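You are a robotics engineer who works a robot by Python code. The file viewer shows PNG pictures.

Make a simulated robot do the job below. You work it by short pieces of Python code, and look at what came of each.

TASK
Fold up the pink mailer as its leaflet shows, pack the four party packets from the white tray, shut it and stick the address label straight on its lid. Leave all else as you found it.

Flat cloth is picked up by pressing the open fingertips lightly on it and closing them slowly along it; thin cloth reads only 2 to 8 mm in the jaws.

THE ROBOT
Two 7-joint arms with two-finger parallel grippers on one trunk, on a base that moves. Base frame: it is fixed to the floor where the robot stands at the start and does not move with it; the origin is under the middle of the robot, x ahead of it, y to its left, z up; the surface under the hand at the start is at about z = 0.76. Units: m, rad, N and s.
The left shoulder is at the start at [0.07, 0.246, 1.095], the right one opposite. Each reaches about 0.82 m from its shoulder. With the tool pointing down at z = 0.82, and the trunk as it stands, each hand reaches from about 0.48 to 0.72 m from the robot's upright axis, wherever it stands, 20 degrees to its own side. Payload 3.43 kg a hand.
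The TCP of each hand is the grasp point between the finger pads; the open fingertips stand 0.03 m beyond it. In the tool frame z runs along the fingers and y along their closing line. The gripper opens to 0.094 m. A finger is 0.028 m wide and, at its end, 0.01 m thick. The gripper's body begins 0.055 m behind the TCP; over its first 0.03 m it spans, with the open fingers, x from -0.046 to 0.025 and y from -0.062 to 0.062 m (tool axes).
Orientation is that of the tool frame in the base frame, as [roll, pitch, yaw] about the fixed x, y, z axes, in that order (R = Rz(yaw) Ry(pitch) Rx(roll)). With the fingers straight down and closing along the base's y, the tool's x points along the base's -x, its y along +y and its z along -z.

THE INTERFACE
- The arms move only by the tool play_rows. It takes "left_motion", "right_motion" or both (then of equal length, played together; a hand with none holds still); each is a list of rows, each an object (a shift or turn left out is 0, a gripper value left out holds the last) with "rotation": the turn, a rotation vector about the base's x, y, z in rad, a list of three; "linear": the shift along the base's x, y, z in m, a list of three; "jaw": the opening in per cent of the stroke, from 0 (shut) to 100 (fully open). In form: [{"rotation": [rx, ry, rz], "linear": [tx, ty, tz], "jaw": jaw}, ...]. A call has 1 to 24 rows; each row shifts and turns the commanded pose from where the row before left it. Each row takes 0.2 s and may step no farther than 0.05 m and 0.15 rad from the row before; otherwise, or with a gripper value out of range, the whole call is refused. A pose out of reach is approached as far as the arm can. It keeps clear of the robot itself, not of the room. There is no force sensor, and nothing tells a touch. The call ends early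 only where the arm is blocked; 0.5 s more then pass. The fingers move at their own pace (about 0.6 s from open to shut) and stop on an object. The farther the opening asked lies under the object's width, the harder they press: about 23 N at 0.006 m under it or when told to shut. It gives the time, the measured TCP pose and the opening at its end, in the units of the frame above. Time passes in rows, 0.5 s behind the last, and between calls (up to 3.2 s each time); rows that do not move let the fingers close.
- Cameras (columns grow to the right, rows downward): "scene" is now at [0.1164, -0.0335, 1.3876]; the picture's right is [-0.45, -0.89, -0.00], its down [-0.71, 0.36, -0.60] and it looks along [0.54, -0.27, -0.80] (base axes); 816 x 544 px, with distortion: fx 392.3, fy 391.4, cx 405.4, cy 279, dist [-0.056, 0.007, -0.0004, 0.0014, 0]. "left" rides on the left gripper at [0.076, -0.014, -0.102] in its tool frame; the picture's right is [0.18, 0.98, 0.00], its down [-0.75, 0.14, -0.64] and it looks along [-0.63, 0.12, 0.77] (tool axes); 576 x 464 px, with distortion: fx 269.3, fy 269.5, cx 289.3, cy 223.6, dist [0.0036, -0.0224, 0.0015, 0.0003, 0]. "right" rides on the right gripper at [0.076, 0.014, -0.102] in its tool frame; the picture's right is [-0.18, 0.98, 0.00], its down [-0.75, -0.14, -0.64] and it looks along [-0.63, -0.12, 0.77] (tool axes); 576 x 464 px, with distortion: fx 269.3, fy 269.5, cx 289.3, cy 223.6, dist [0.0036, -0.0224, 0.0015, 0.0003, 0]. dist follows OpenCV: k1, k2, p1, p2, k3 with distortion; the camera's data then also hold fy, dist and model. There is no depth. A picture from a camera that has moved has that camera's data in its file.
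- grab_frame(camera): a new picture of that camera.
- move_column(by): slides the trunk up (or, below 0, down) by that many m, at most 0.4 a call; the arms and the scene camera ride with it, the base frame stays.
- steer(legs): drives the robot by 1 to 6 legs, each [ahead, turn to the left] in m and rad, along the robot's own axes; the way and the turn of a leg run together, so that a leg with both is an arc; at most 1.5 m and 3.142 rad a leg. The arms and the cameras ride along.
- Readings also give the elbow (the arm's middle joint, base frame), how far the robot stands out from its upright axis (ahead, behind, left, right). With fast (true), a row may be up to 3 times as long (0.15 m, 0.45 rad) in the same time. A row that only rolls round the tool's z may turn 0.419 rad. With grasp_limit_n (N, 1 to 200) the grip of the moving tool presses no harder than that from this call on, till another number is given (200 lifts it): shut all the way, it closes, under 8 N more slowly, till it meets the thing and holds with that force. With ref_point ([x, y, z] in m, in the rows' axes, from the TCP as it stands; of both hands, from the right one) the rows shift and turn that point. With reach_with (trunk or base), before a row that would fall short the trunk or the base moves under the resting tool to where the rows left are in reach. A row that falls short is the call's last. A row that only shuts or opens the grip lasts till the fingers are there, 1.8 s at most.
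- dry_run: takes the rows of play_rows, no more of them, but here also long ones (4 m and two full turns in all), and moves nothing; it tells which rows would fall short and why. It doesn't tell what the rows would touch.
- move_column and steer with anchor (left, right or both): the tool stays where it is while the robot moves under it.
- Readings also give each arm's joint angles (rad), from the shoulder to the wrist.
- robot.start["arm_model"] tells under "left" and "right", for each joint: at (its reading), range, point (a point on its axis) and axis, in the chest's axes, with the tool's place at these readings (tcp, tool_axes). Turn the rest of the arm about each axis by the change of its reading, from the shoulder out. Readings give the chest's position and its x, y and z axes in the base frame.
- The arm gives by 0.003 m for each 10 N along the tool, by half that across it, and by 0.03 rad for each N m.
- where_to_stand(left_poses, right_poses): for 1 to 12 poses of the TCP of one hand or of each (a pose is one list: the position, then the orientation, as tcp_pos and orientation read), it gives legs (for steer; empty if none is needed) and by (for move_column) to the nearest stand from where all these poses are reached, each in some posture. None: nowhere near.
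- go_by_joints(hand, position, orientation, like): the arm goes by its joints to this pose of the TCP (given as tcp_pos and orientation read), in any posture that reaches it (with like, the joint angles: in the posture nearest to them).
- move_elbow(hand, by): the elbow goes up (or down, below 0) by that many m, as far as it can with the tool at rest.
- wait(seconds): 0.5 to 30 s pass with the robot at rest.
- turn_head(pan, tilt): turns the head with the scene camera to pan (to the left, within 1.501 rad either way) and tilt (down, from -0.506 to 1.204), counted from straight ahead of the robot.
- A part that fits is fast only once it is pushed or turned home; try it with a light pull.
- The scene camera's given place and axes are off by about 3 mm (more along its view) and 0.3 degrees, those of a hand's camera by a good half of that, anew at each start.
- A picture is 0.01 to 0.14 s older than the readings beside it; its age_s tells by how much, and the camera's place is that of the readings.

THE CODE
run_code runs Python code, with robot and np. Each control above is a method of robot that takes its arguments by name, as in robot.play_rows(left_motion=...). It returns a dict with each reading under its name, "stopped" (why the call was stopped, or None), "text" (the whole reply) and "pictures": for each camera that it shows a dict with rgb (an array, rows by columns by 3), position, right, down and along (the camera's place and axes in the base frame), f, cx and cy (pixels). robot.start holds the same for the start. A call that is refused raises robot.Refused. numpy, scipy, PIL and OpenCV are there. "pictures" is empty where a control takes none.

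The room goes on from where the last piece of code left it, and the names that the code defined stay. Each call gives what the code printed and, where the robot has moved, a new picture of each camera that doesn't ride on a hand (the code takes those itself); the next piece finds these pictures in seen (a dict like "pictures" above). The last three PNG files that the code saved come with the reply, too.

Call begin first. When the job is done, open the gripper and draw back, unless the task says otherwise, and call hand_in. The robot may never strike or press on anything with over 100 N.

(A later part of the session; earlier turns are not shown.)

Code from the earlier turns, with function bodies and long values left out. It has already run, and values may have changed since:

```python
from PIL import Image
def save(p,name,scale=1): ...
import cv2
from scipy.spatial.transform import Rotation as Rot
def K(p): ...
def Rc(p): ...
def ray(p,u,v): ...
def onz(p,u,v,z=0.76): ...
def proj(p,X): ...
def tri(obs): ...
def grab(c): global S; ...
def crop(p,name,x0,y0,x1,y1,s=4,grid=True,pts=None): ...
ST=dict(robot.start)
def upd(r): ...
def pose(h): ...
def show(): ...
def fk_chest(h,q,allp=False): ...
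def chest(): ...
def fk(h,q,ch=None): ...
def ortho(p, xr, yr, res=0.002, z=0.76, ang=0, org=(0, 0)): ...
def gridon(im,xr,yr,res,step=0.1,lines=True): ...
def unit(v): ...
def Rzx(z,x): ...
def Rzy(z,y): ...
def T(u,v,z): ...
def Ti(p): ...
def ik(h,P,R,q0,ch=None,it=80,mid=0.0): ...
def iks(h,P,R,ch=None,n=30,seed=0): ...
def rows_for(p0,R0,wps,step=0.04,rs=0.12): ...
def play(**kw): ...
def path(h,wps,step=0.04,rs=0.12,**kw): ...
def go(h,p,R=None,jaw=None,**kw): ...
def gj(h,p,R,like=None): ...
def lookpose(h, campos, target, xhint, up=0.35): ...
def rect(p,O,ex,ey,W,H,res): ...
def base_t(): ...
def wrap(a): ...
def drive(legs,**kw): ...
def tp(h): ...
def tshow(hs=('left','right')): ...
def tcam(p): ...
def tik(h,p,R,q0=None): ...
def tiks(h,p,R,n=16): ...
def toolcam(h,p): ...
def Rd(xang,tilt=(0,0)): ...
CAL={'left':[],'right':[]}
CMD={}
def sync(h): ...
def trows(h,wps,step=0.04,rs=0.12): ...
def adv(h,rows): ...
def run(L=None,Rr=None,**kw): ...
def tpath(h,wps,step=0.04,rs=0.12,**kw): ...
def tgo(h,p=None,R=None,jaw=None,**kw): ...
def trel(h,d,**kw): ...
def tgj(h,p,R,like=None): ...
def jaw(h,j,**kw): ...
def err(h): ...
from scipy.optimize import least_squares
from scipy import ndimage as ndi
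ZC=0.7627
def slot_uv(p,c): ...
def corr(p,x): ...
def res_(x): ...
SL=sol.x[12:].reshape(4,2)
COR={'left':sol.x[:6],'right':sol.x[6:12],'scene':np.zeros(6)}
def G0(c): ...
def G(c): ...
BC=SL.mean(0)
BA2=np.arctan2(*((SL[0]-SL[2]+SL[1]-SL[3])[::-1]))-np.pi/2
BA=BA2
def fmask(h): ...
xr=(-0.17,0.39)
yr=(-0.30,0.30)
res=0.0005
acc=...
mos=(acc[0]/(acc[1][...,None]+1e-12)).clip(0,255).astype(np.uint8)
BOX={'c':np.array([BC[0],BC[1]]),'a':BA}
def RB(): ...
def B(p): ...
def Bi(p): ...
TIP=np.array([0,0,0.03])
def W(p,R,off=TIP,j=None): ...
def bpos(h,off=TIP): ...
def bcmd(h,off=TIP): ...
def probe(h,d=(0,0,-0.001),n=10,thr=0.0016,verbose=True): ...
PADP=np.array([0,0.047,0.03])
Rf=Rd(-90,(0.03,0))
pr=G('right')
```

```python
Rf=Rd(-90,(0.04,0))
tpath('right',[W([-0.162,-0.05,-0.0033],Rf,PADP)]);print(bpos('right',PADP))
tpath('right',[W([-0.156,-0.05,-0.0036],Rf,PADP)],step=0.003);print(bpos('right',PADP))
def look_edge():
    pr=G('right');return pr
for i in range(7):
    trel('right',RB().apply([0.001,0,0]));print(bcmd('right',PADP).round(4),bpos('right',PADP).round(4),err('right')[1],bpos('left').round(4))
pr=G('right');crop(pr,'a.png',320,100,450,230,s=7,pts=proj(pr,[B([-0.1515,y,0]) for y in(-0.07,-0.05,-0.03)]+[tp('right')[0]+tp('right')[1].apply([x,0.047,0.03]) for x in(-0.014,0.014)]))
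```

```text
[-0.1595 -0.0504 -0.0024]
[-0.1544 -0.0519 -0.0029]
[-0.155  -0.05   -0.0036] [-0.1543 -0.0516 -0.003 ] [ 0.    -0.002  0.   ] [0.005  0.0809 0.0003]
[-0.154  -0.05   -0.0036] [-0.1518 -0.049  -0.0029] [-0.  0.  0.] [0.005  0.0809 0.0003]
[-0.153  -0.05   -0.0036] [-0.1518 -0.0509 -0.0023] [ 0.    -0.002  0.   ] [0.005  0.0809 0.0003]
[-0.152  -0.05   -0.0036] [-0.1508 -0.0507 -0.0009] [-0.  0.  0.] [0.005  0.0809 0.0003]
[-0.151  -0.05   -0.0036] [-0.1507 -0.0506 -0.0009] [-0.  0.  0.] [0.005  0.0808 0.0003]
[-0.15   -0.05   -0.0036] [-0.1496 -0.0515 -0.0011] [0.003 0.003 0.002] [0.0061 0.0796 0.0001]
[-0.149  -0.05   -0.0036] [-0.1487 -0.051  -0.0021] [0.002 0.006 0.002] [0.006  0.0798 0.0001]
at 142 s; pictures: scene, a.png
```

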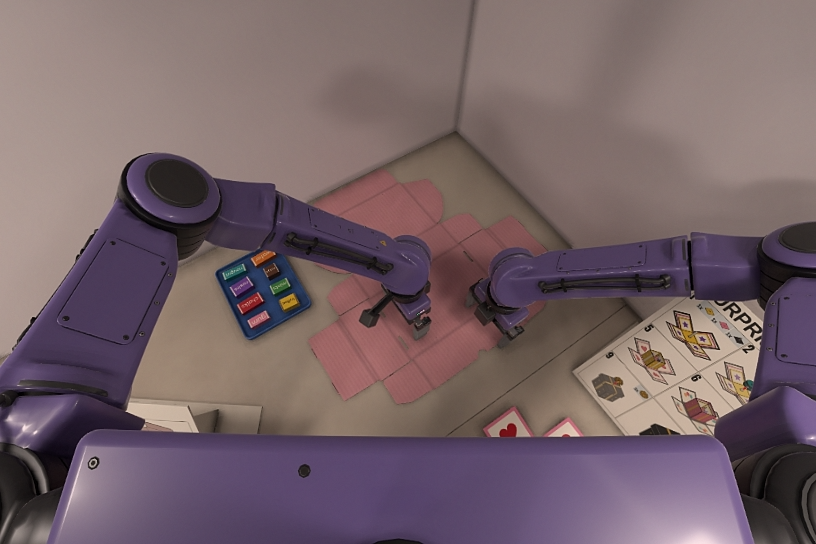

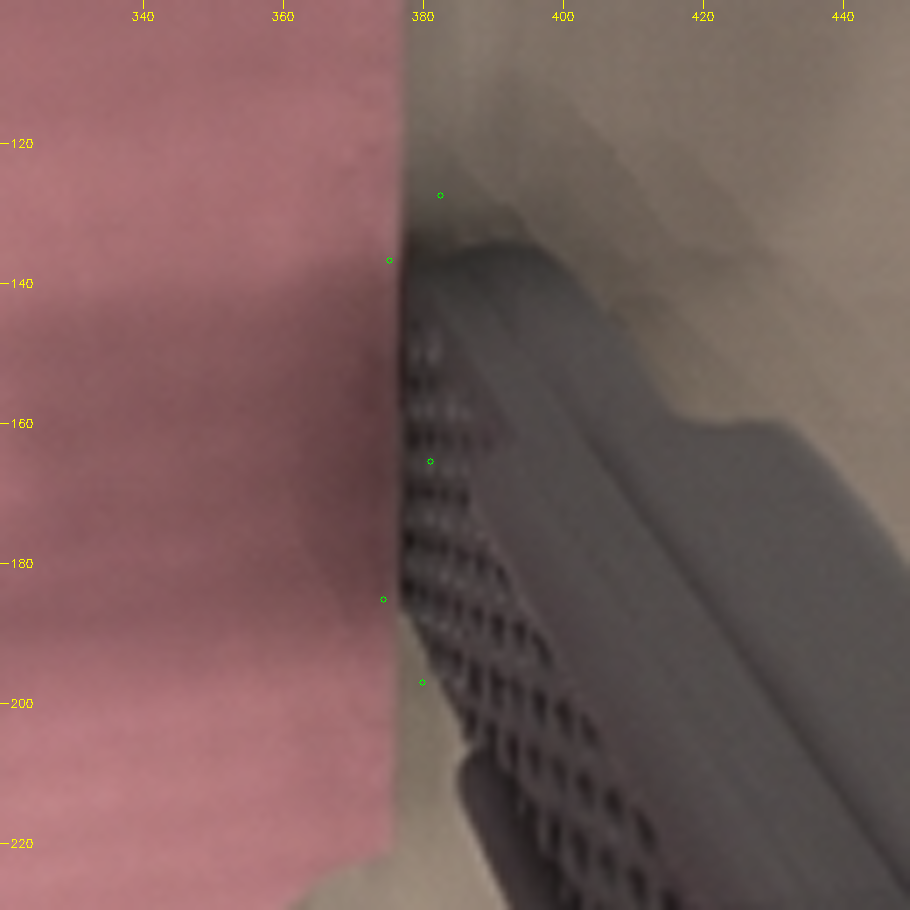

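```python
Lw=0.072
def arcp(th,inw=0.0035,Y=-0.05):
    t=np.radians(th);return [-0.0795-Lw*np.cos(t)+inw,Y,-0.003+Lw*np.sin(t)]
tpath('right',[W([-0.148,-0.05,-0.0034],Rf,PADP)])
tpath('right',[W(arcp(t),Rf,PADP) for t in(1,2,4,6,9,12,15)])
print(bcmd('right',PADP).round(4),bpos('right',PADP).round(4),err('right')[1],bpos('left').round(4))
pr=G('right');save(pr,'a.png',1.5);pl=G('left');save(pl,'b.png',1.5)
```

```text
[-0.1455 -0.05    0.0156] [-0.1443 -0.0502  0.0164] [ 0.002 -0.001  0.001] [0.0062 0.0798 0.0001]
at 144 s; pictures: scene, a.png, b.png
```

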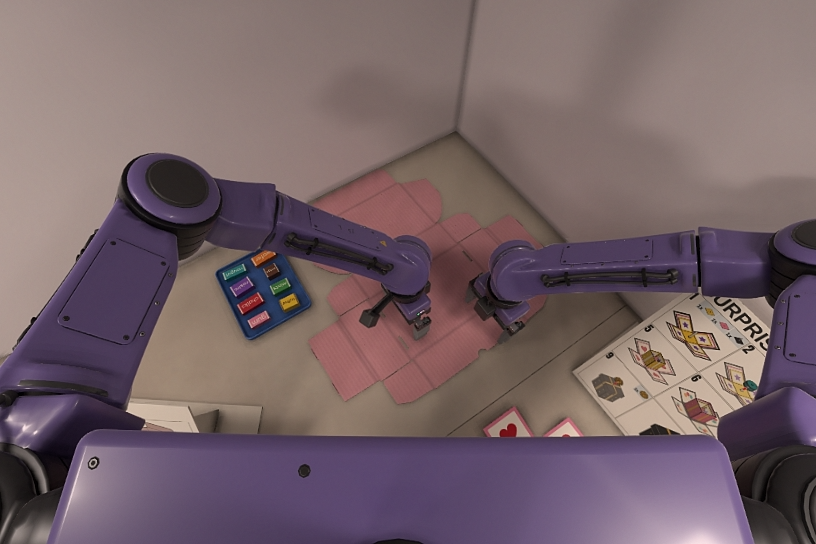

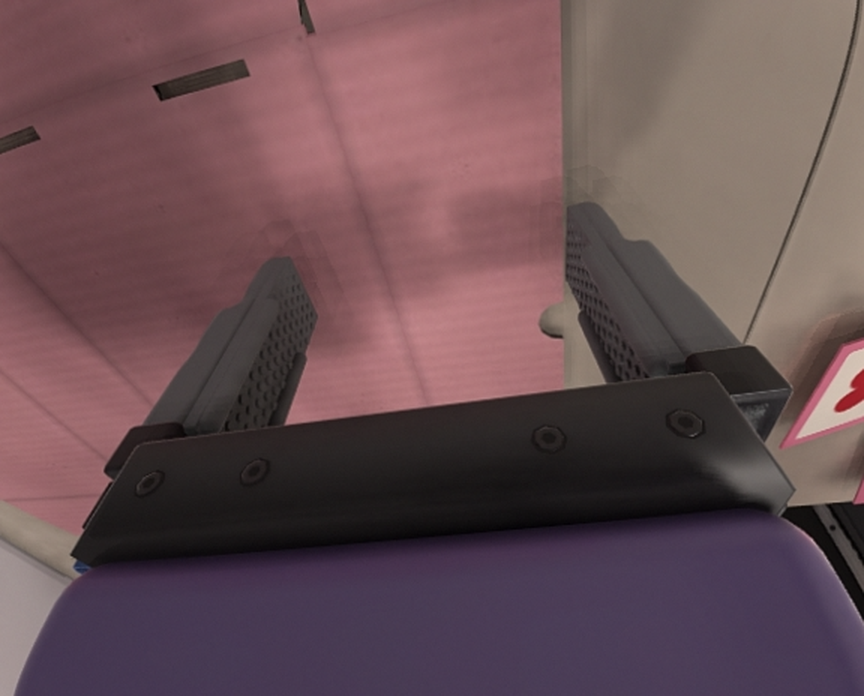

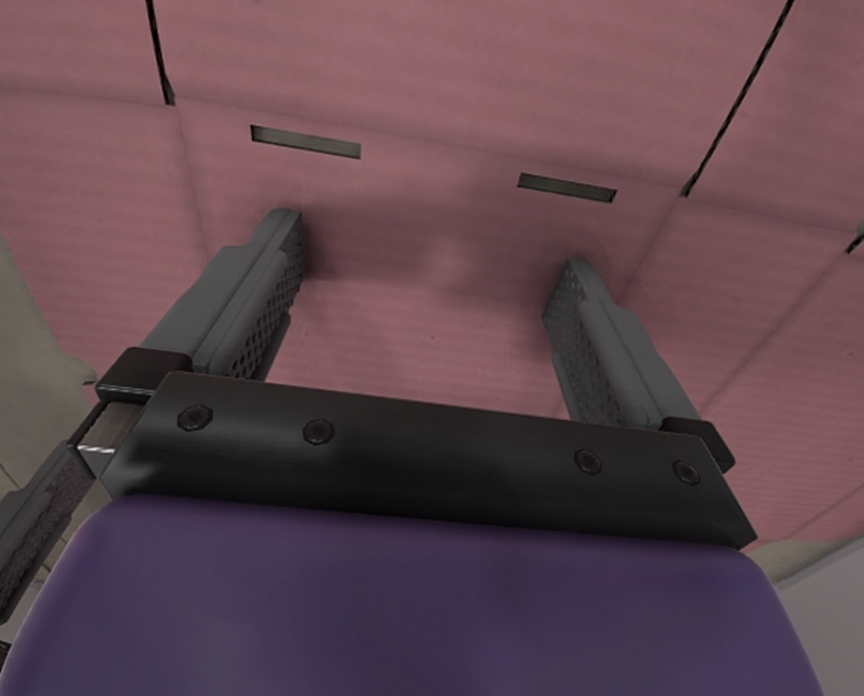

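```python
SLB=np.array([[-0.042,0.1166],[0.042,0.1166],[-0.042,-0.1166],[0.042,-0.1166]])
def fitbox(pts,idx,setit=True):
    A=SLB[idx];P=np.array(pts)[:,:2];a=A-A.mean(0);b=P-P.mean(0)
    th=np.arctan2((a[:,0]*b[:,1]-a[:,1]*b[:,0]).sum(),(a*b).sum());c,s=np.cos(th),np.sin(th);M=np.array([[c,-s],[s,c]])
    t=P.mean(0)-M@A.mean(0);print('box',t.round(4),round(np.degrees(th),2),'res',np.abs(A@M.T+t-P).max().round(4),idx)
    if setit: BOX['c']=t;BOX['a']=th
def locate(ps,setit=True):
    pts=[];idx=[]
    for p in ps:
        for k in range(4):
            o=slot_uv(p,B([*SLB[k],0]))
            if o is not None: pts.append(o[1]);idx.append(k)
    if len(set(idx))>=2: fitbox(pts,idx,setit)
    else: print('too few slots',idx)
locate([pl,pr])
tpath('right',[W([-0.17,-0.05,0.04],Rf,PADP)])
tpath('left',[W([0.005,0.08,0.03],Rd(90))])
for xa in (0,180,20): print(xa,tik('left',*W([0.05,0.02,0],Rd(xa))[:2]))
```

```text
box [ 0.6181 -0.6629] 2.49 res 0.0005 [0, 1, 2]
0 (array([ 1.3184,  0.0351,  1.0924,  1.142 , -1.2832, -1.208 , -1.0027]), np.float64(6.924349586959741e-06))
180 (array([ 1.4893, -0.0883,  0.7963,  1.1427, -1.0185, -0.9874,  2.0418]), np.float64(0.0001020024012787097))
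20 (array([ 1.3345,  0.0265,  1.0661,  1.142 , -1.2625, -1.1886, -0.6595]), np.float64(1.3965717410480956e-05))
at 145 s; pictures: scene
```

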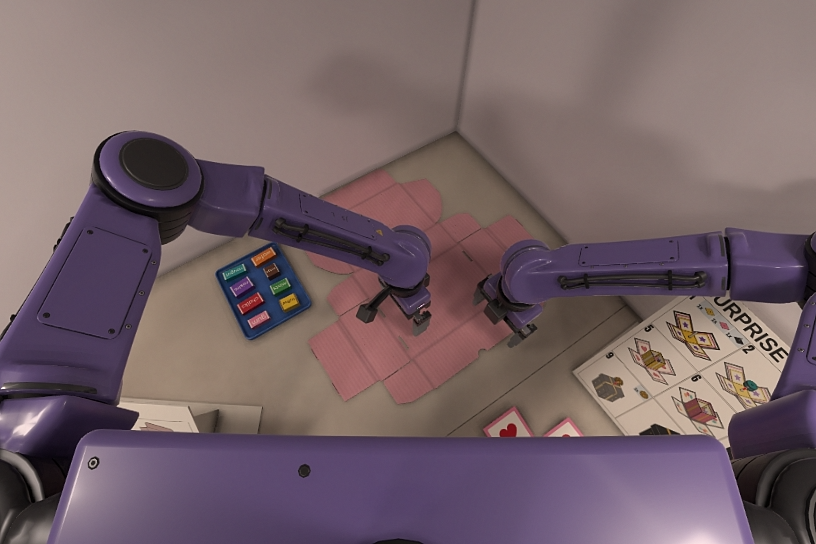

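```python
tpath('right',[W([-0.21,-0.02,0.06],Rf,PADP)])
tpath('left',[W([0.055,0.03,0.03],Rd(0)),W([0.055,0.03,0.003],Rd(0))])
tpath('left',[W([0.055,0.03,-0.004],Rd(0))],step=0.002);print(err('left'),bpos('left'))
BOX['c']=np.array([0.575,-0.648]);BOX['a']=0.0
tpath('left',[W([0.055,0.03,-0.004],Rd(0))],step=0.006);print(err('left'),bpos('left'))
pl=G('left');save(pl,'b.png',1.5);pr=G('right');save(pr,'a.png',1.5);locate([pl,pr],False);tshow()
```

```text
(array([-0.    , -0.0027,  0.0037]), array([-0.001, -0.001,  0.001])) [ 0.0549  0.0273 -0.0003]
(array([0.0033, 0.0001, 0.0043]), array([ 0.001, -0.005,  0.004])) [0.0584 0.0301 0.0003]
too few slots []
left tcp [ 0.6333 -0.6179  0.793 ] x [1. 0. 0.] z [ 0.  0. -1.] open 0.0938 q [1.35, 0.07, 1.04, 1.32, -1.36, -1.17, -0.89] elb [ 0.7  -0.35  1.17]
right tcp [ 0.455  -0.6898  0.8548] x [ 0.05 -1.   -0.  ] z [ 0.04  0.   -1.  ] open 0.094 q [1.53, 0.93, 0.92, 2.22, -1.75, -1.21, -0.42] elb [ 0.24 -0.89  1.22]
at 153 s; pictures: scene, b.png, a.png
```

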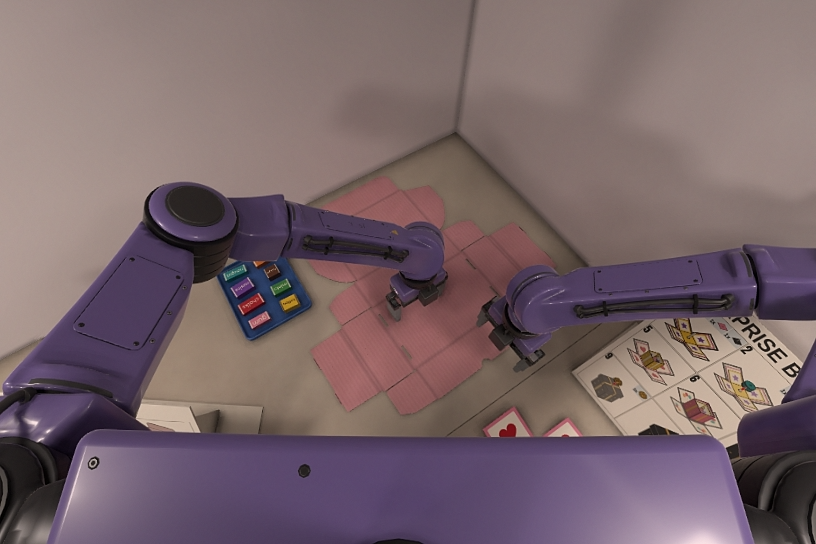

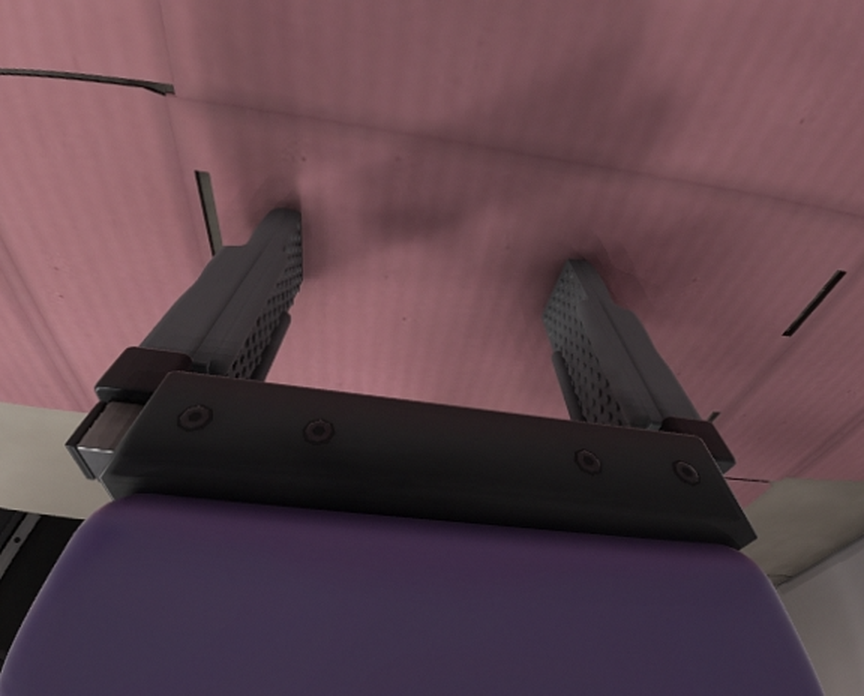

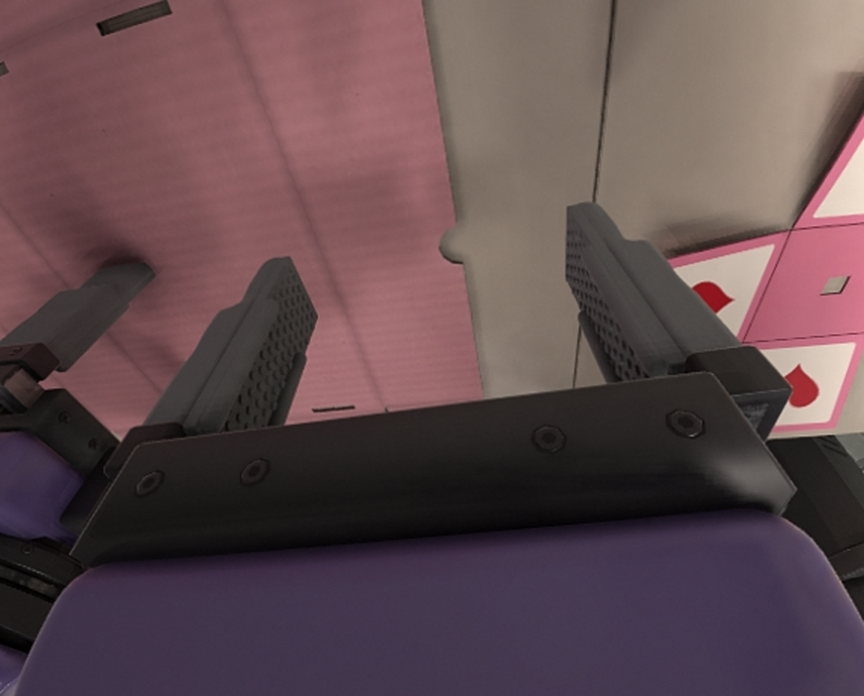

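```python
def mir(P): return [(x,-y) for x,y in P]
PAN={}
PAN['base']=(None,None,None,[(-79.5,-123),(79.5,-123),(79.5,123),(-79.5,123)])
PAN['F']=('base',(-79.5,0),(0,1,0),[(-79.5,-120),(-151.5,-120),(-151.5,120),(-79.5,120)])
PAN['K']=('base',(79.5,0),(0,-1,0),[(79.5,-120),(153,-120),(153,120),(79.5,120)])
PAN['lid']=('K',(153,0),(0,-1,0),[(153,-111.5),(305,-111.5),(305,111.5),(153,111.5)])
PAN['tuck']=('lid',(305,0),(0,-1,0),[(305,-107),(356,-107),(368,-102),(374,-90),(374,90),(368,102),(356,107),(305,107)])
for s,nm in((1,'L'),(-1,'R')):
    f=(lambda P:P) if s==1 else mir
    ear=[(82,120),(82,190),(87,195),(134,195),(147,170),(149,120)]
    PAN['eK'+nm]=('K',(0,120*s),(s,0,0),f(ear))
    PAN['eF'+nm]=('F',(0,120*s),(s,0,0),f([(-x,y) for x,y in ear]))
    PAN['s'+nm]=('base',(0,123*s),(s,0,0),f([(-81,123),(-81,196.5),(81,196.5),(81,123)]))
    PAN['p'+nm]=('s'+nm,(0,196.5*s),(s,0,0),f([(-77,196.5),(-77,203),(77,203),(77,196.5)]))
    PAN['i'+nm]=('p'+nm,(0,203*s),(s,0,0),f([(-76,203),(-74,273.5),(-56,273.5),(-55,276),(-29,276),(-28,273.5),(28,273.5),(29,276),(55,276),(56,273.5),(74,273.5),(76,203)]))
    PAN['d'+nm]=('lid',(0,111.5*s),(s,0,0),f([(154,111.5),(158,126),(168,139),(190,158),(220,175.5),(278,175.5),(299,111.5)]))
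ANG={k:0.0 for k in PAN}
def ptf(k,ang):
    par,hp,ax,_=PAN[k]
    if par is None: return np.eye(3),np.zeros(3)
    R0,t0=ptf(par,ang);Rk=Rot.from_rotvec(np.array(ax)*np.radians(ang.get(k,0))).as_matrix();h=np.array([hp[0],hp[1],-1.0])/1000
    return R0@Rk,R0@(h-Rk@h)+t0
def pp(k,xy,ang=None,z=0):
    R,t=ptf(k,ANG if ang is None else {**ANG,**ang});return R@np.array([xy[0],xy[1],z])/1000+t
def overlay(p,name=None,ang=None,s=2,box=None,keys=None):
    im=cv2.resize(p['rgb'],None,fx=s,fy=s,interpolation=cv2.INTER_CUBIC)
    ov=im.copy()
    polys=[[pp(k,xy,ang) for xy in PAN[k][3]] for k in (keys or PAN)]+[[np.array([c[0]+a,c[1]+b,0]) for a,b in((-.0165,-.0024),(.0165,-.0024),(.0165,.0024),(-.0165,.0024))] for c in SLB]
    for P in polys:
        P=np.array(P)
        for a,b in zip(P,np.roll(P,-1,0)):
            X=np.array([B(a+(b-a)*t) for t in np.linspace(0,1,8)])
            Xc=(X-p['position'])@Rc(p).T
            ok=(Xc[:,2]>0.02)&(np.hypot(Xc[:,0],Xc[:,1])<1.6*Xc[:,2])
            if ok.sum()>1: cv2.polylines(ov,[np.round(((proj(p,X[ok])+.5)*s-.5)*8).astype(np.int32)],False,(0,255,120),1,cv2.LINE_AA,3)
    im=cv2.addWeighted(im,0.45,ov,0.55,0)
    if box: im=im[int(box[1]*s):int(box[3]*s),int(box[0]*s):int(box[2]*s)]
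    if name: Image.fromarray(im).save(name)
    return im
def pick(p,x,y,s): return onz(p,(x+.5)/s-.5,(y+.5)/s-.5,ZC)
fitbox([pick(pl,813,303,1.5),pick(pr,133,18,1.5),pick(pr,333,409,1.5)],[3,2,0])
locate([pl,pr]);overlay(pl,'a.png',s=1.5);overlay(pr,'b.png',s=1.5)
sc=G('scene');overlay(sc,'c.png',s=3,box=(280,160,600,440))
```

```text
box [ 0.5988 -0.6578] 2.11 res 0.0015 [3, 2, 0]
too few slots [0]
at 153 s; pictures: a.png, b.png, c.png
```

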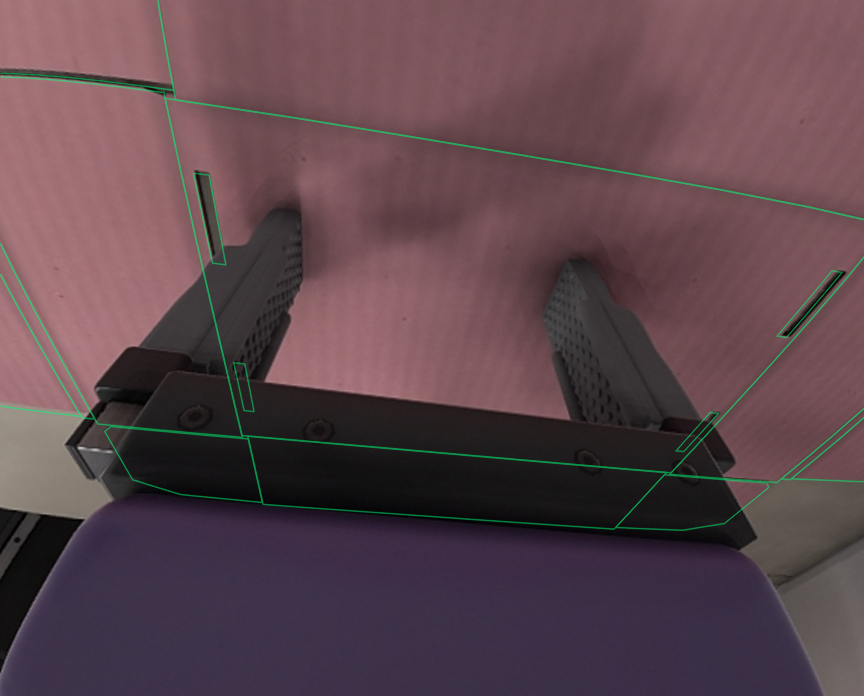

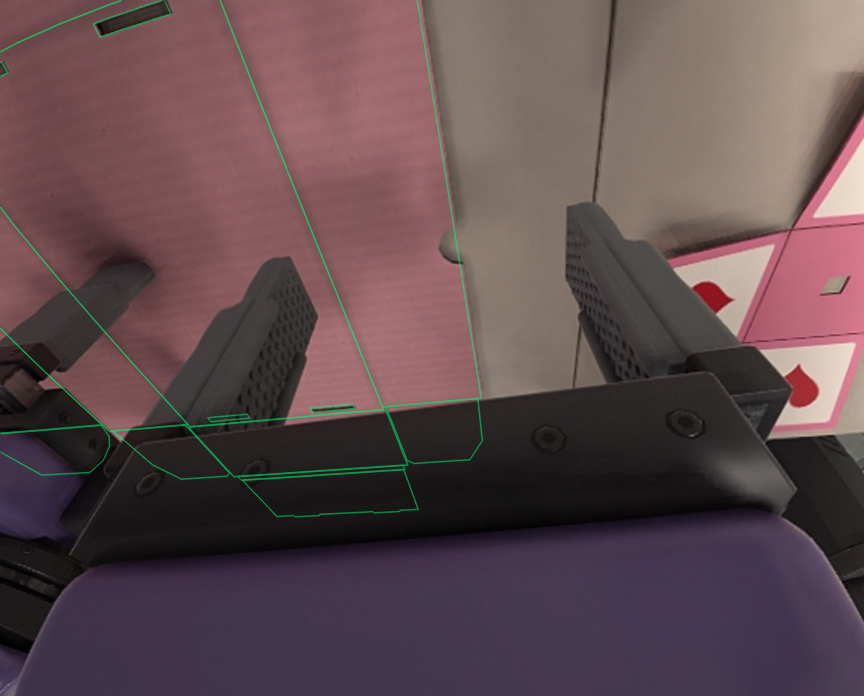

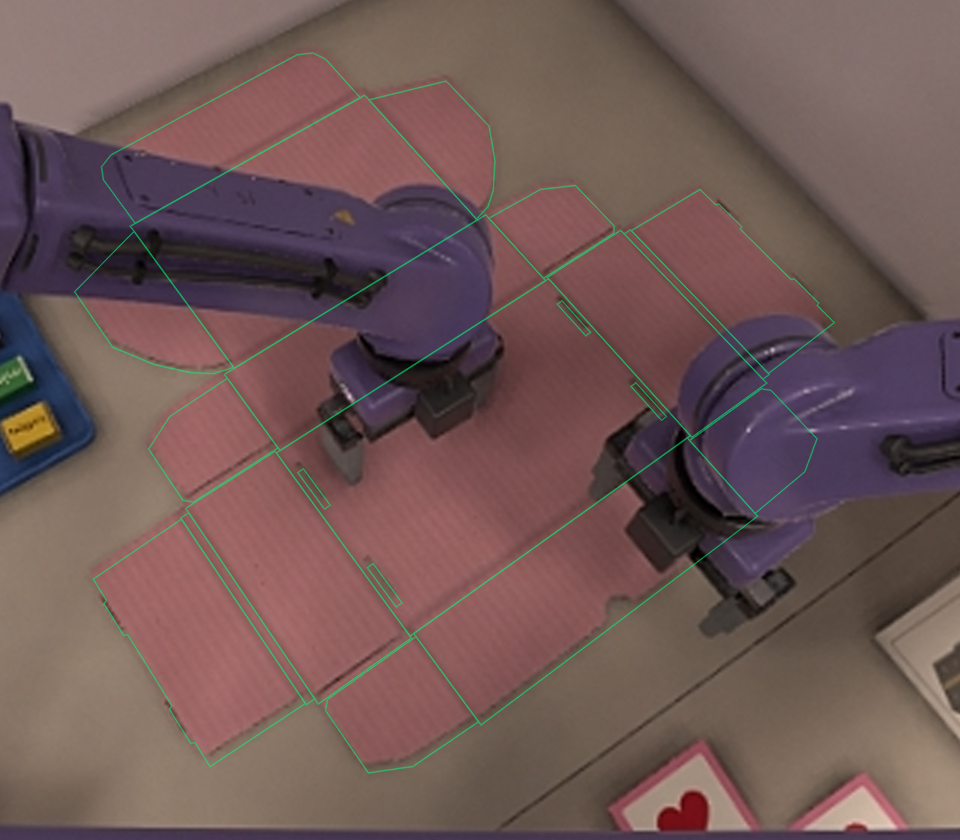

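```python
print(bpos('left'))
Yp=0.045
tpath('right',[W([-0.160,Yp,0.03],Rf,PADP),W([-0.160,Yp,0.002],Rf,PADP)])
tpath('right',[W([-0.160,Yp,-0.0036],Rf,PADP)],step=0.002);print(bpos('right',PADP))
tpath('right',[W([-0.153,Yp,-0.0036],Rf,PADP)],step=0.003);print(bpos('right',PADP))
for i in range(7):
    trel('right',RB().apply([0.001,0,0]));print(bcmd('right',PADP).round(4),bpos('right',PADP).round(4),err('right')[1],ST['right_opening'],bpos('left').round(4),err('left')[1])
pr=G('right');crop(pr,'a.png',320,100,450,230,s=7,pts=proj(pr,[B([-0.1515,Yp+y,0]) for y in(-0.02,0,0.02)]))
pl2=G('left');overlay(pl2,'b.png',s=1.5)
```

```text
[0.0361 0.0385 0.0003]
[-0.1582  0.0449 -0.0029]
[-0.1514  0.0451 -0.0021]
[-0.152   0.045  -0.0036] [-0.1514  0.0451 -0.0021] [-0.002  0.008 -0.001] 0.094 [ 0.0336  0.0383 -0.0008] [-0.001 -0.007  0.006]
[-0.151   0.045  -0.0036] [-0.1513  0.0451 -0.0021] [-0.002  0.01  -0.001] 0.094 [ 0.0336  0.0384 -0.0008] [ 0.002 -0.006  0.006]
[-0.15    0.045  -0.0036] [-0.1513  0.0453 -0.0021] [-0.     0.012 -0.003] 0.094 [ 0.0336  0.0383 -0.0008] [ 0.001 -0.005  0.006]
[-0.149   0.045  -0.0036] [-0.1512  0.0452 -0.0021] [-0.     0.012 -0.003] 0.094 [ 0.0336  0.0383 -0.0008] [ 0.001 -0.005  0.006]
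[-0.148   0.045  -0.0036] [-0.1495  0.0448 -0.0022] [-0.002  0.012 -0.003] 0.094 [ 0.0339  0.0386 -0.0004] [ 0.001 -0.005  0.008]
[-0.147   0.045  -0.0036] [-0.148   0.0443 -0.0012] [-0.     0.01  -0.001] 0.094 [ 0.0341  0.0385 -0.0004] [-0.002 -0.004  0.005]
[-0.146   0.045  -0.0036] [-0.148   0.0443 -0.0012] [-0.     0.01  -0.001] 0.094 [ 0.0341  0.0385 -0.0005] [-0.002 -0.004  0.005]
at 160 s; pictures: scene, a.png, b.png
```

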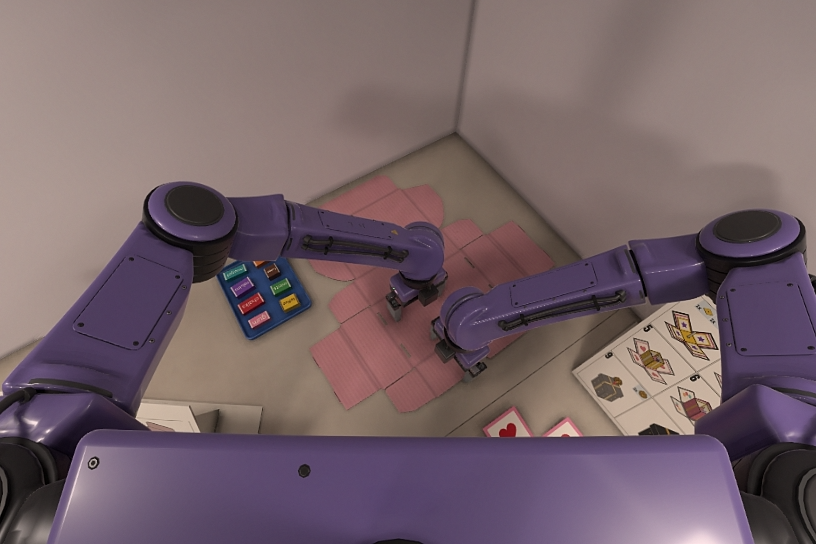

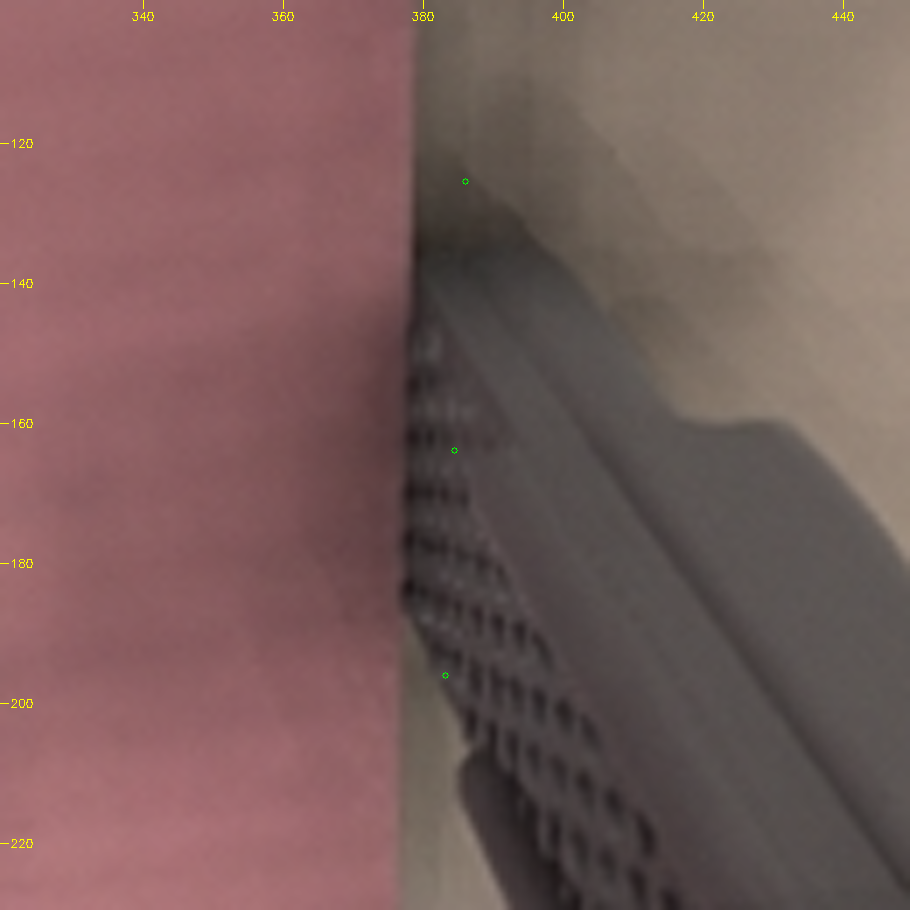

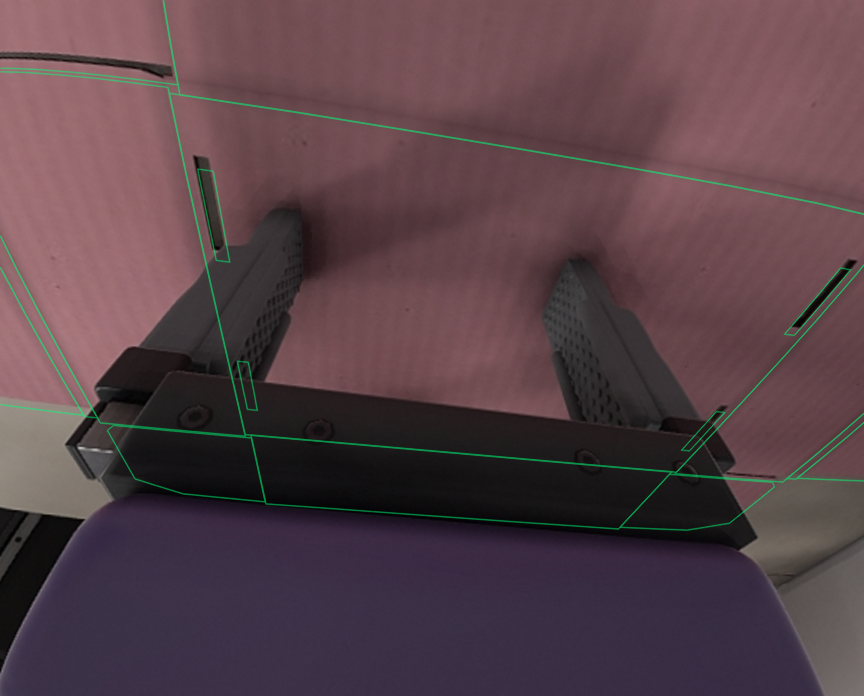

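```python
trel('left',[0,0,-0.003],step=0.0015);print(err('left'))
trel('right',RB().apply([0.002,0,0.0008]),step=0.001);print(bcmd('right',PADP).round(4),bpos('right',PADP).round(4),err('right')[1])
ims=[]
for d in ([0.0005,0,0.0015],[0.0005,0,0.002],[0.001,0,0.003],[0.002,0,0.005]):
    trel('right',RB().apply(d),step=0.0015);print(bcmd('right',PADP).round(4),bpos('right',PADP).round(4),err('right')[1])
    pr=G('right');ims.append(cv2.resize(pr['rgb'][0:260,190:480],None,fx=2,fy=2,interpolation=cv2.INTER_CUBIC))
Image.fromarray(np.vstack([np.hstack(ims[:2]),np.hstack(ims[2:])])).save('a.png')
pl2=G('left');overlay(pl2,'b.png',s=1.5)
```

```text
(array([0.0013, 0.    , 0.0065]), array([ 0.002, -0.006,  0.006]))
[-0.144   0.045  -0.0028] [-0.1454  0.0446 -0.0012] [-0.     0.012 -0.001]
[-0.1435  0.045  -0.0013] [-0.1465  0.0454  0.0008] [0.    0.013 0.001]
[-0.143   0.045   0.0007] [-0.1467  0.0451  0.0006] [-0.001  0.014 -0.001]
[-0.142   0.045   0.0037] [-0.1465  0.0454  0.0032] [-0.001  0.014 -0.001]
[-0.14    0.045   0.0087] [-0.1438  0.0454  0.0096] [-0.004  0.017 -0.001]
at 165 s; pictures: scene, a.png, b.png
```

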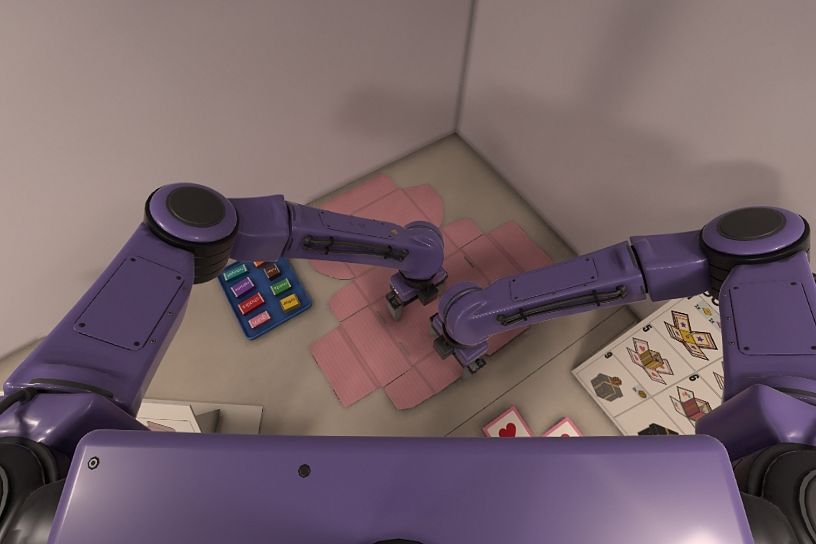

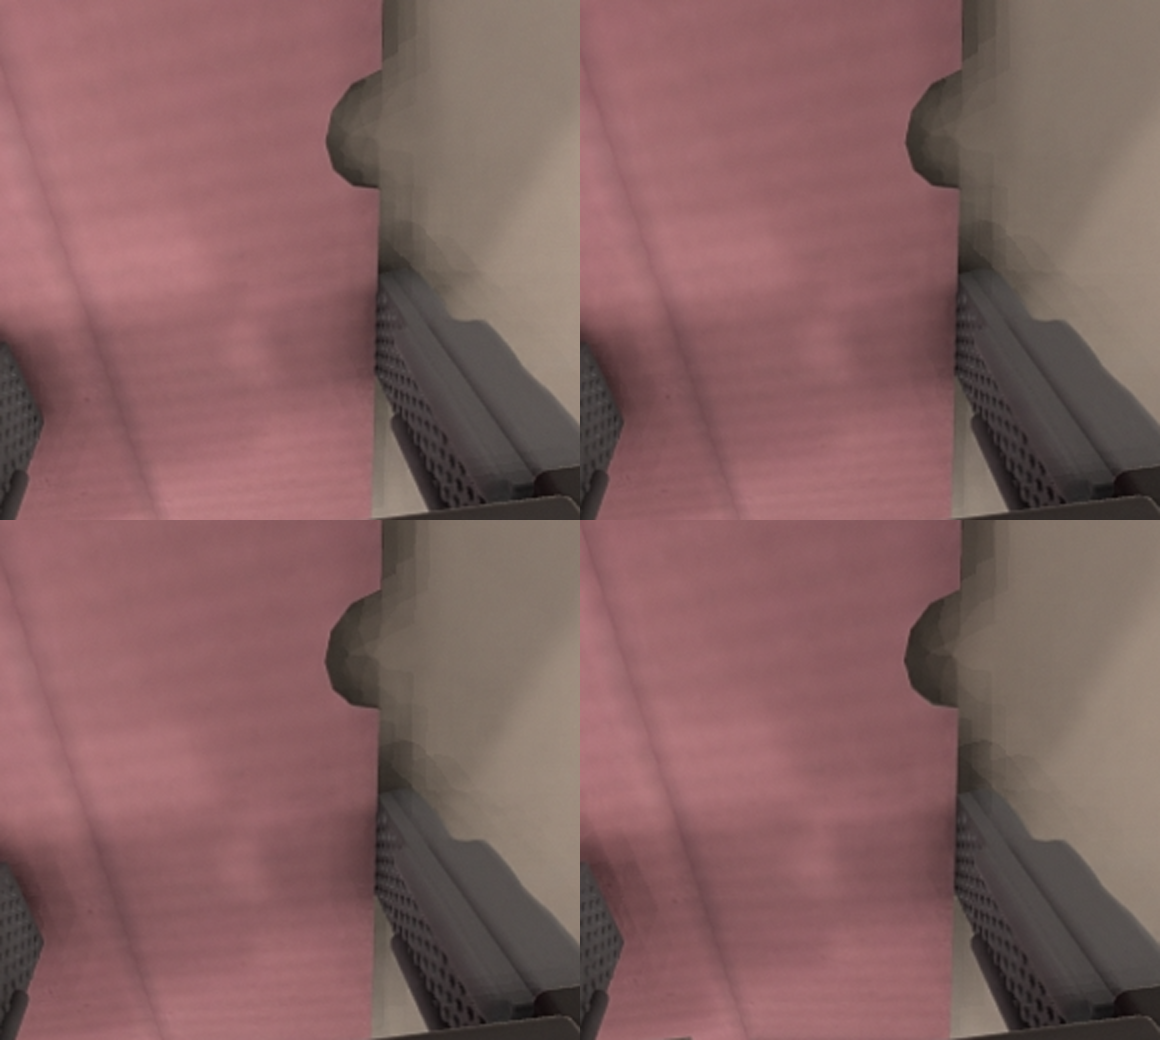

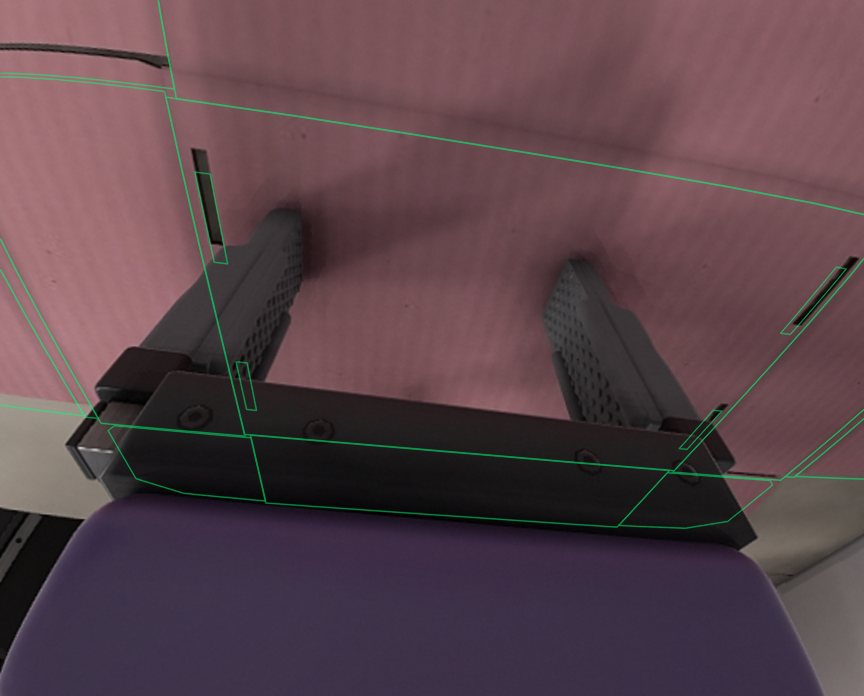

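```python
BOX['c']=BOX['c']+RB().apply([0.0058,0,0])[:2];BOX['a']-=np.radians(0.5)
print(bcmd('right',PADP),bpos('left'))
def tiltR(deg,xa=-90): return Rot.from_euler('y',-deg,degrees=True)*Rd(xa)
wps=[]
for t,tl,inw in [(13,5,0.004),(17,9,0.004),(22,13,0.004),(28,18,0.004),(34,23,0.004),(40,28,0.004)]:
    wps.append(W(arcp(t,inw,Yp),tiltR(tl),PADP))
tpath('right',wps,step=0.005,rs=0.05)
print(bcmd('right',PADP).round(4),bpos('right',PADP).round(4),err('right')[1],bpos('left'))
ANG['F']=40
pr=G('right');overlay(pr,'a.png',s=1.5);pl=G('left');overlay(pl,'b.png',s=1.5);tshow()
```

```text
[-0.1462  0.0437  0.0087] [ 0.028   0.0378 -0.0001]
[-0.1307  0.045   0.0433] [-0.1301  0.0455  0.0442] [0.002 0.01  0.   ] [ 0.0285  0.038  -0.0002]
left tcp [ 0.632  -0.6188  0.7925] x [ 1. -0.  0.] z [ 0.  0. -1.] open 0.0939 q [1.34, 0.06, 1.04, 1.31, -1.36, -1.17, -0.9] elb [ 0.7  -0.35  1.17]
right tcp [ 0.5012 -0.615   0.8552] x [ 0.03 -1.   -0.  ] z [ 0.46  0.01 -0.89] open 0.094 q [1.31, 0.83, 0.98, 2.3, -2.48, -1.14, 0.07] elb [ 0.26 -0.88  1.17]
at 168 s; pictures: scene, a.png, b.png
```

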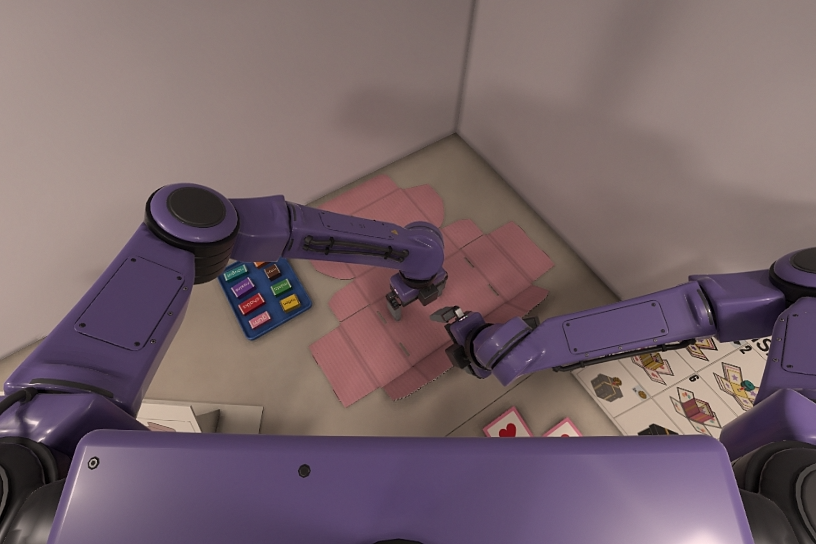

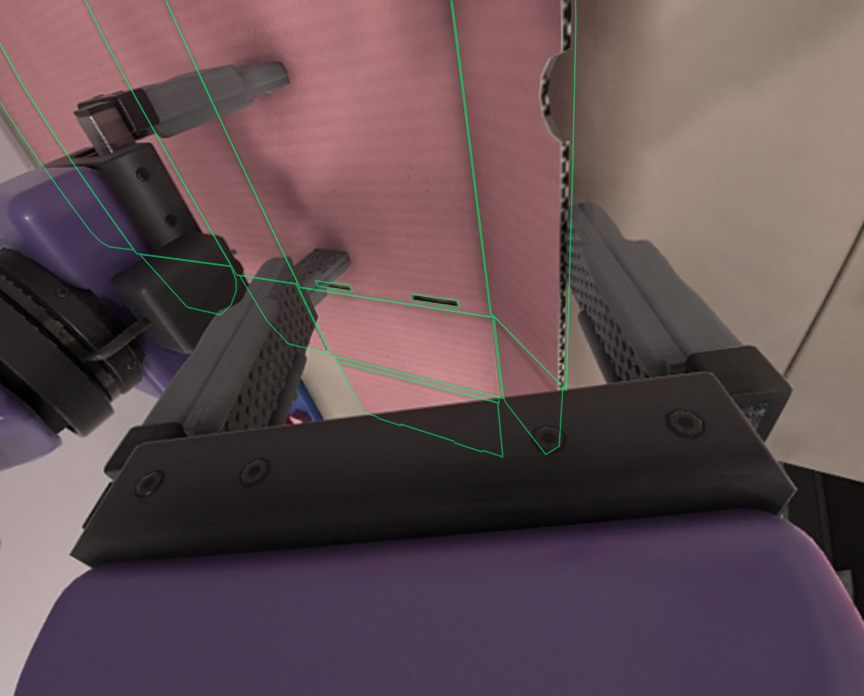

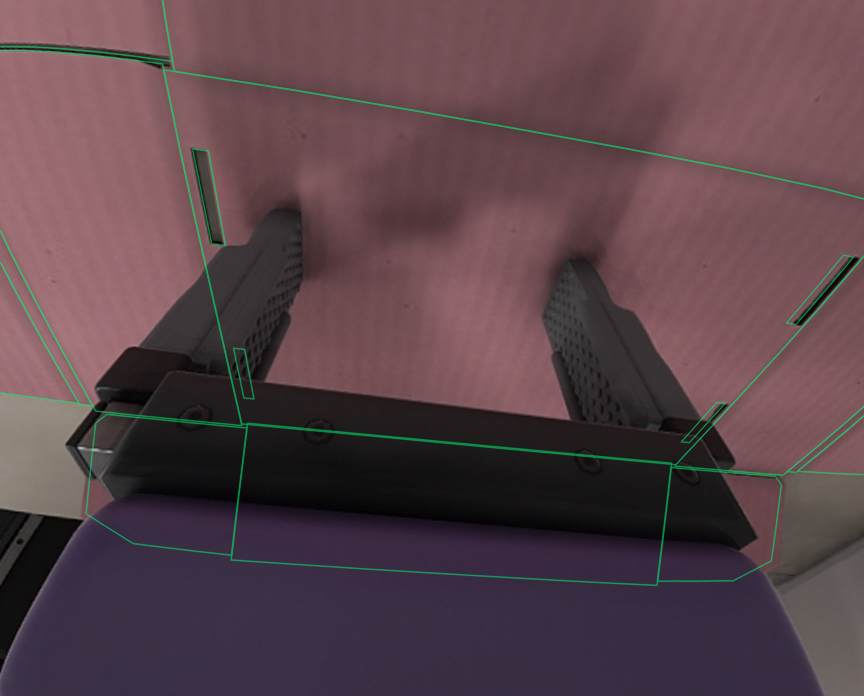

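```python
run(None,[{'jaw':j} for j in(90,80,70,60,50,40)]);print(ST['right_opening'],err('right'))
PD=lambda h,s=1:np.array([0,s*ST[h+'_opening']/2,0.03])
print(bpos('right',PD('right')))
pr=G('right');a=overlay(pr,s=1.4,ang={'F':66})
trel('right',RB().apply([-0.035,0,-0.03]),step=0.008);upd(robot.wait(seconds=1))
print(bpos('right',PD('right')))
pr=G('right');b=overlay(pr,s=1.4,ang={'F':45})
Image.fromarray(np.hstack([a,b])).save('a.png')
```

```text
0.0384 (array([0.0032, 0.0004, 0.0017]), array([0.002, 0.006, 0.   ]))
[-0.1032  0.0454  0.058 ]
[-0.1386  0.0459  0.0275]
at 173 s; pictures: scene, a.png
```

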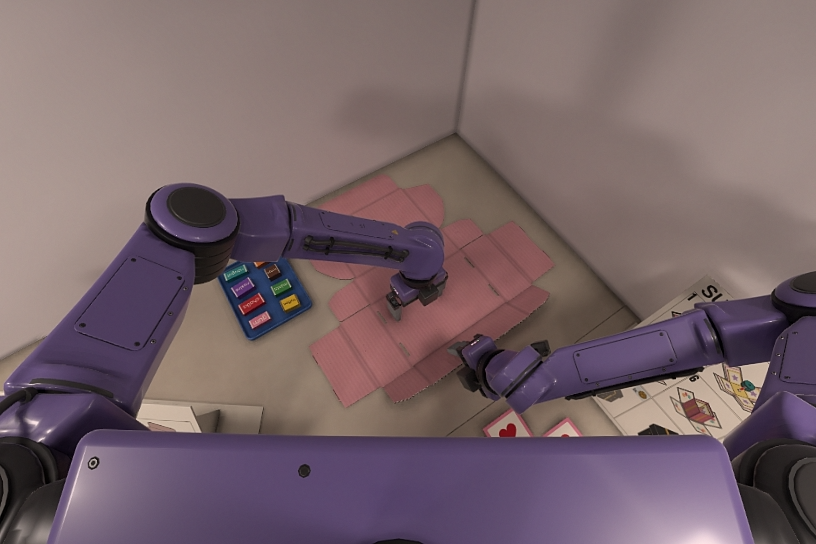

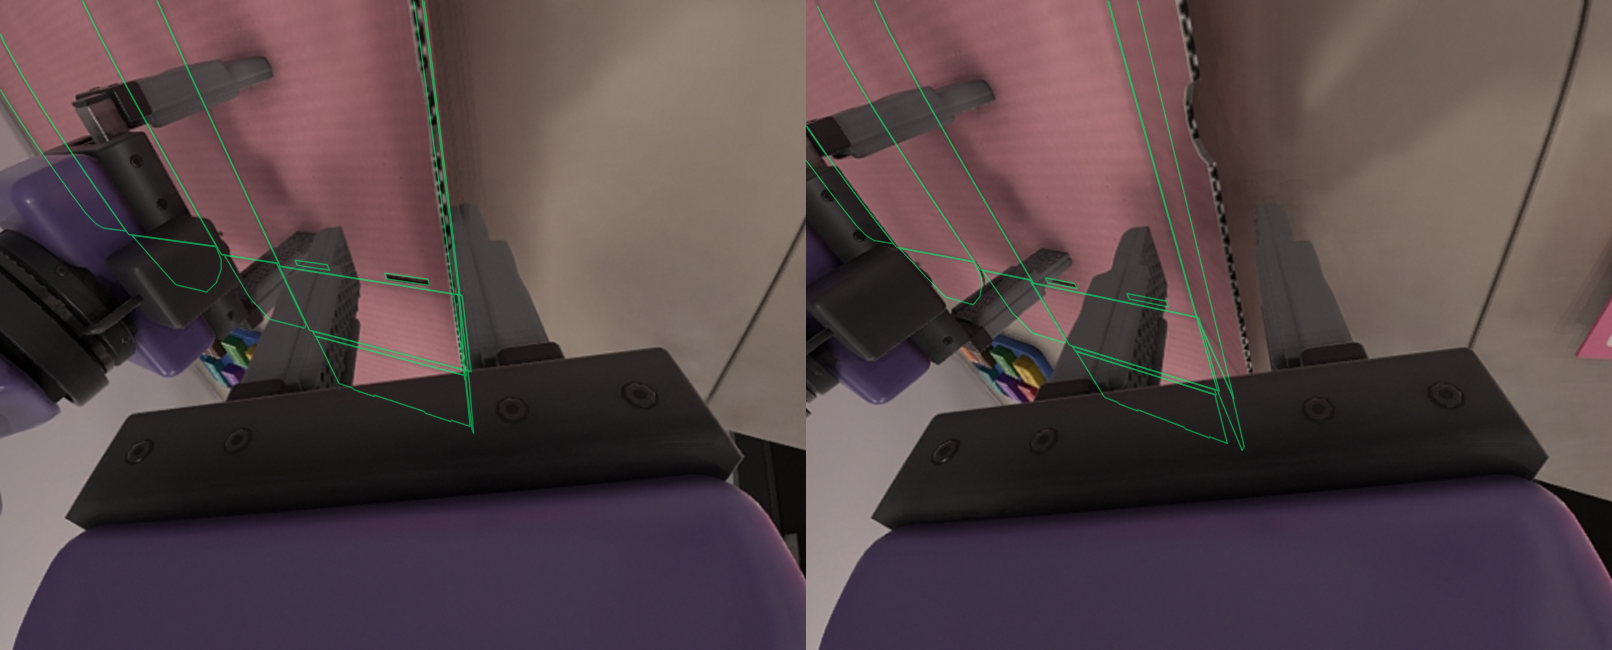

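```python
def segdist(p,k,i,uv,ang,z=0):
    P=PAN[k][3];a=B(pp(k,P[i],ang,z));b=B(pp(k,P[(i+1)%len(P)],ang,z))
    d=ray(p,*uv);o=p['position'];n=unit(np.cross(d,b-a));return (a-o)@n
def fitang(p,k,i,xy,s=1,key=None,a0_=None,z=0,setit=True):
    key=key or k;uv=((xy[0]+.5)/s-.5,(xy[1]+.5)/s-.5)
    r=least_squares(lambda a:1000*segdist(p,k,i,uv,{key:a[0]},z),[ANG[key] if a0_ is None else a0_])
    if setit: ANG[key]=r.x[0]
    print(key,round(r.x[0],1),'res',r.fun.round(2));return r.x[0]
fitang(pr,'F',1,(1183-806,30),1.4,z=-1)
LEAD=np.array([0,-0.010,0.03])
def polF(th,r,Y): t=np.radians(th);return [-0.0795-r*np.cos(t),Y,-0.001+r*np.sin(t)]
Rt=tiltR(28)
tpath('right',[W([-0.165,Yp,0.062],Rt)]);jaw('right',0)
tpath('right',[W([-0.160,0.03,0.035],Rt,LEAD),W([-0.15,0.03,0.02],Rt,LEAD)],step=0.015)
tpath('right',[W(polF(t,0.055,0.03),Rt,LEAD) for t in(30,40,50,60,70,80,90,100,108,116,123)],step=0.012)
print(bpos('right',LEAD),err('right'))
pr=G('right');a=overlay(pr,s=1.4,ang={'F':125});pr1=pr
tpath('right',[W(polF(t,0.055,0.03),Rt,LEAD) for t in(110,95,80,65,50)],step=0.02);upd(robot.wait(seconds=1))
pr=G('right');b=overlay(pr,s=1.4,ang={'F':90})
Image.fromarray(np.hstack([a,b])).save('a.png')
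```

```text
F 38.2 res [-0.]
[-0.0487  0.0295  0.0471] (array([ 0.001 , -0.0006,  0.0021]), array([0.001, 0.004, 0.002]))
at 181 s; pictures: scene, a.png
```

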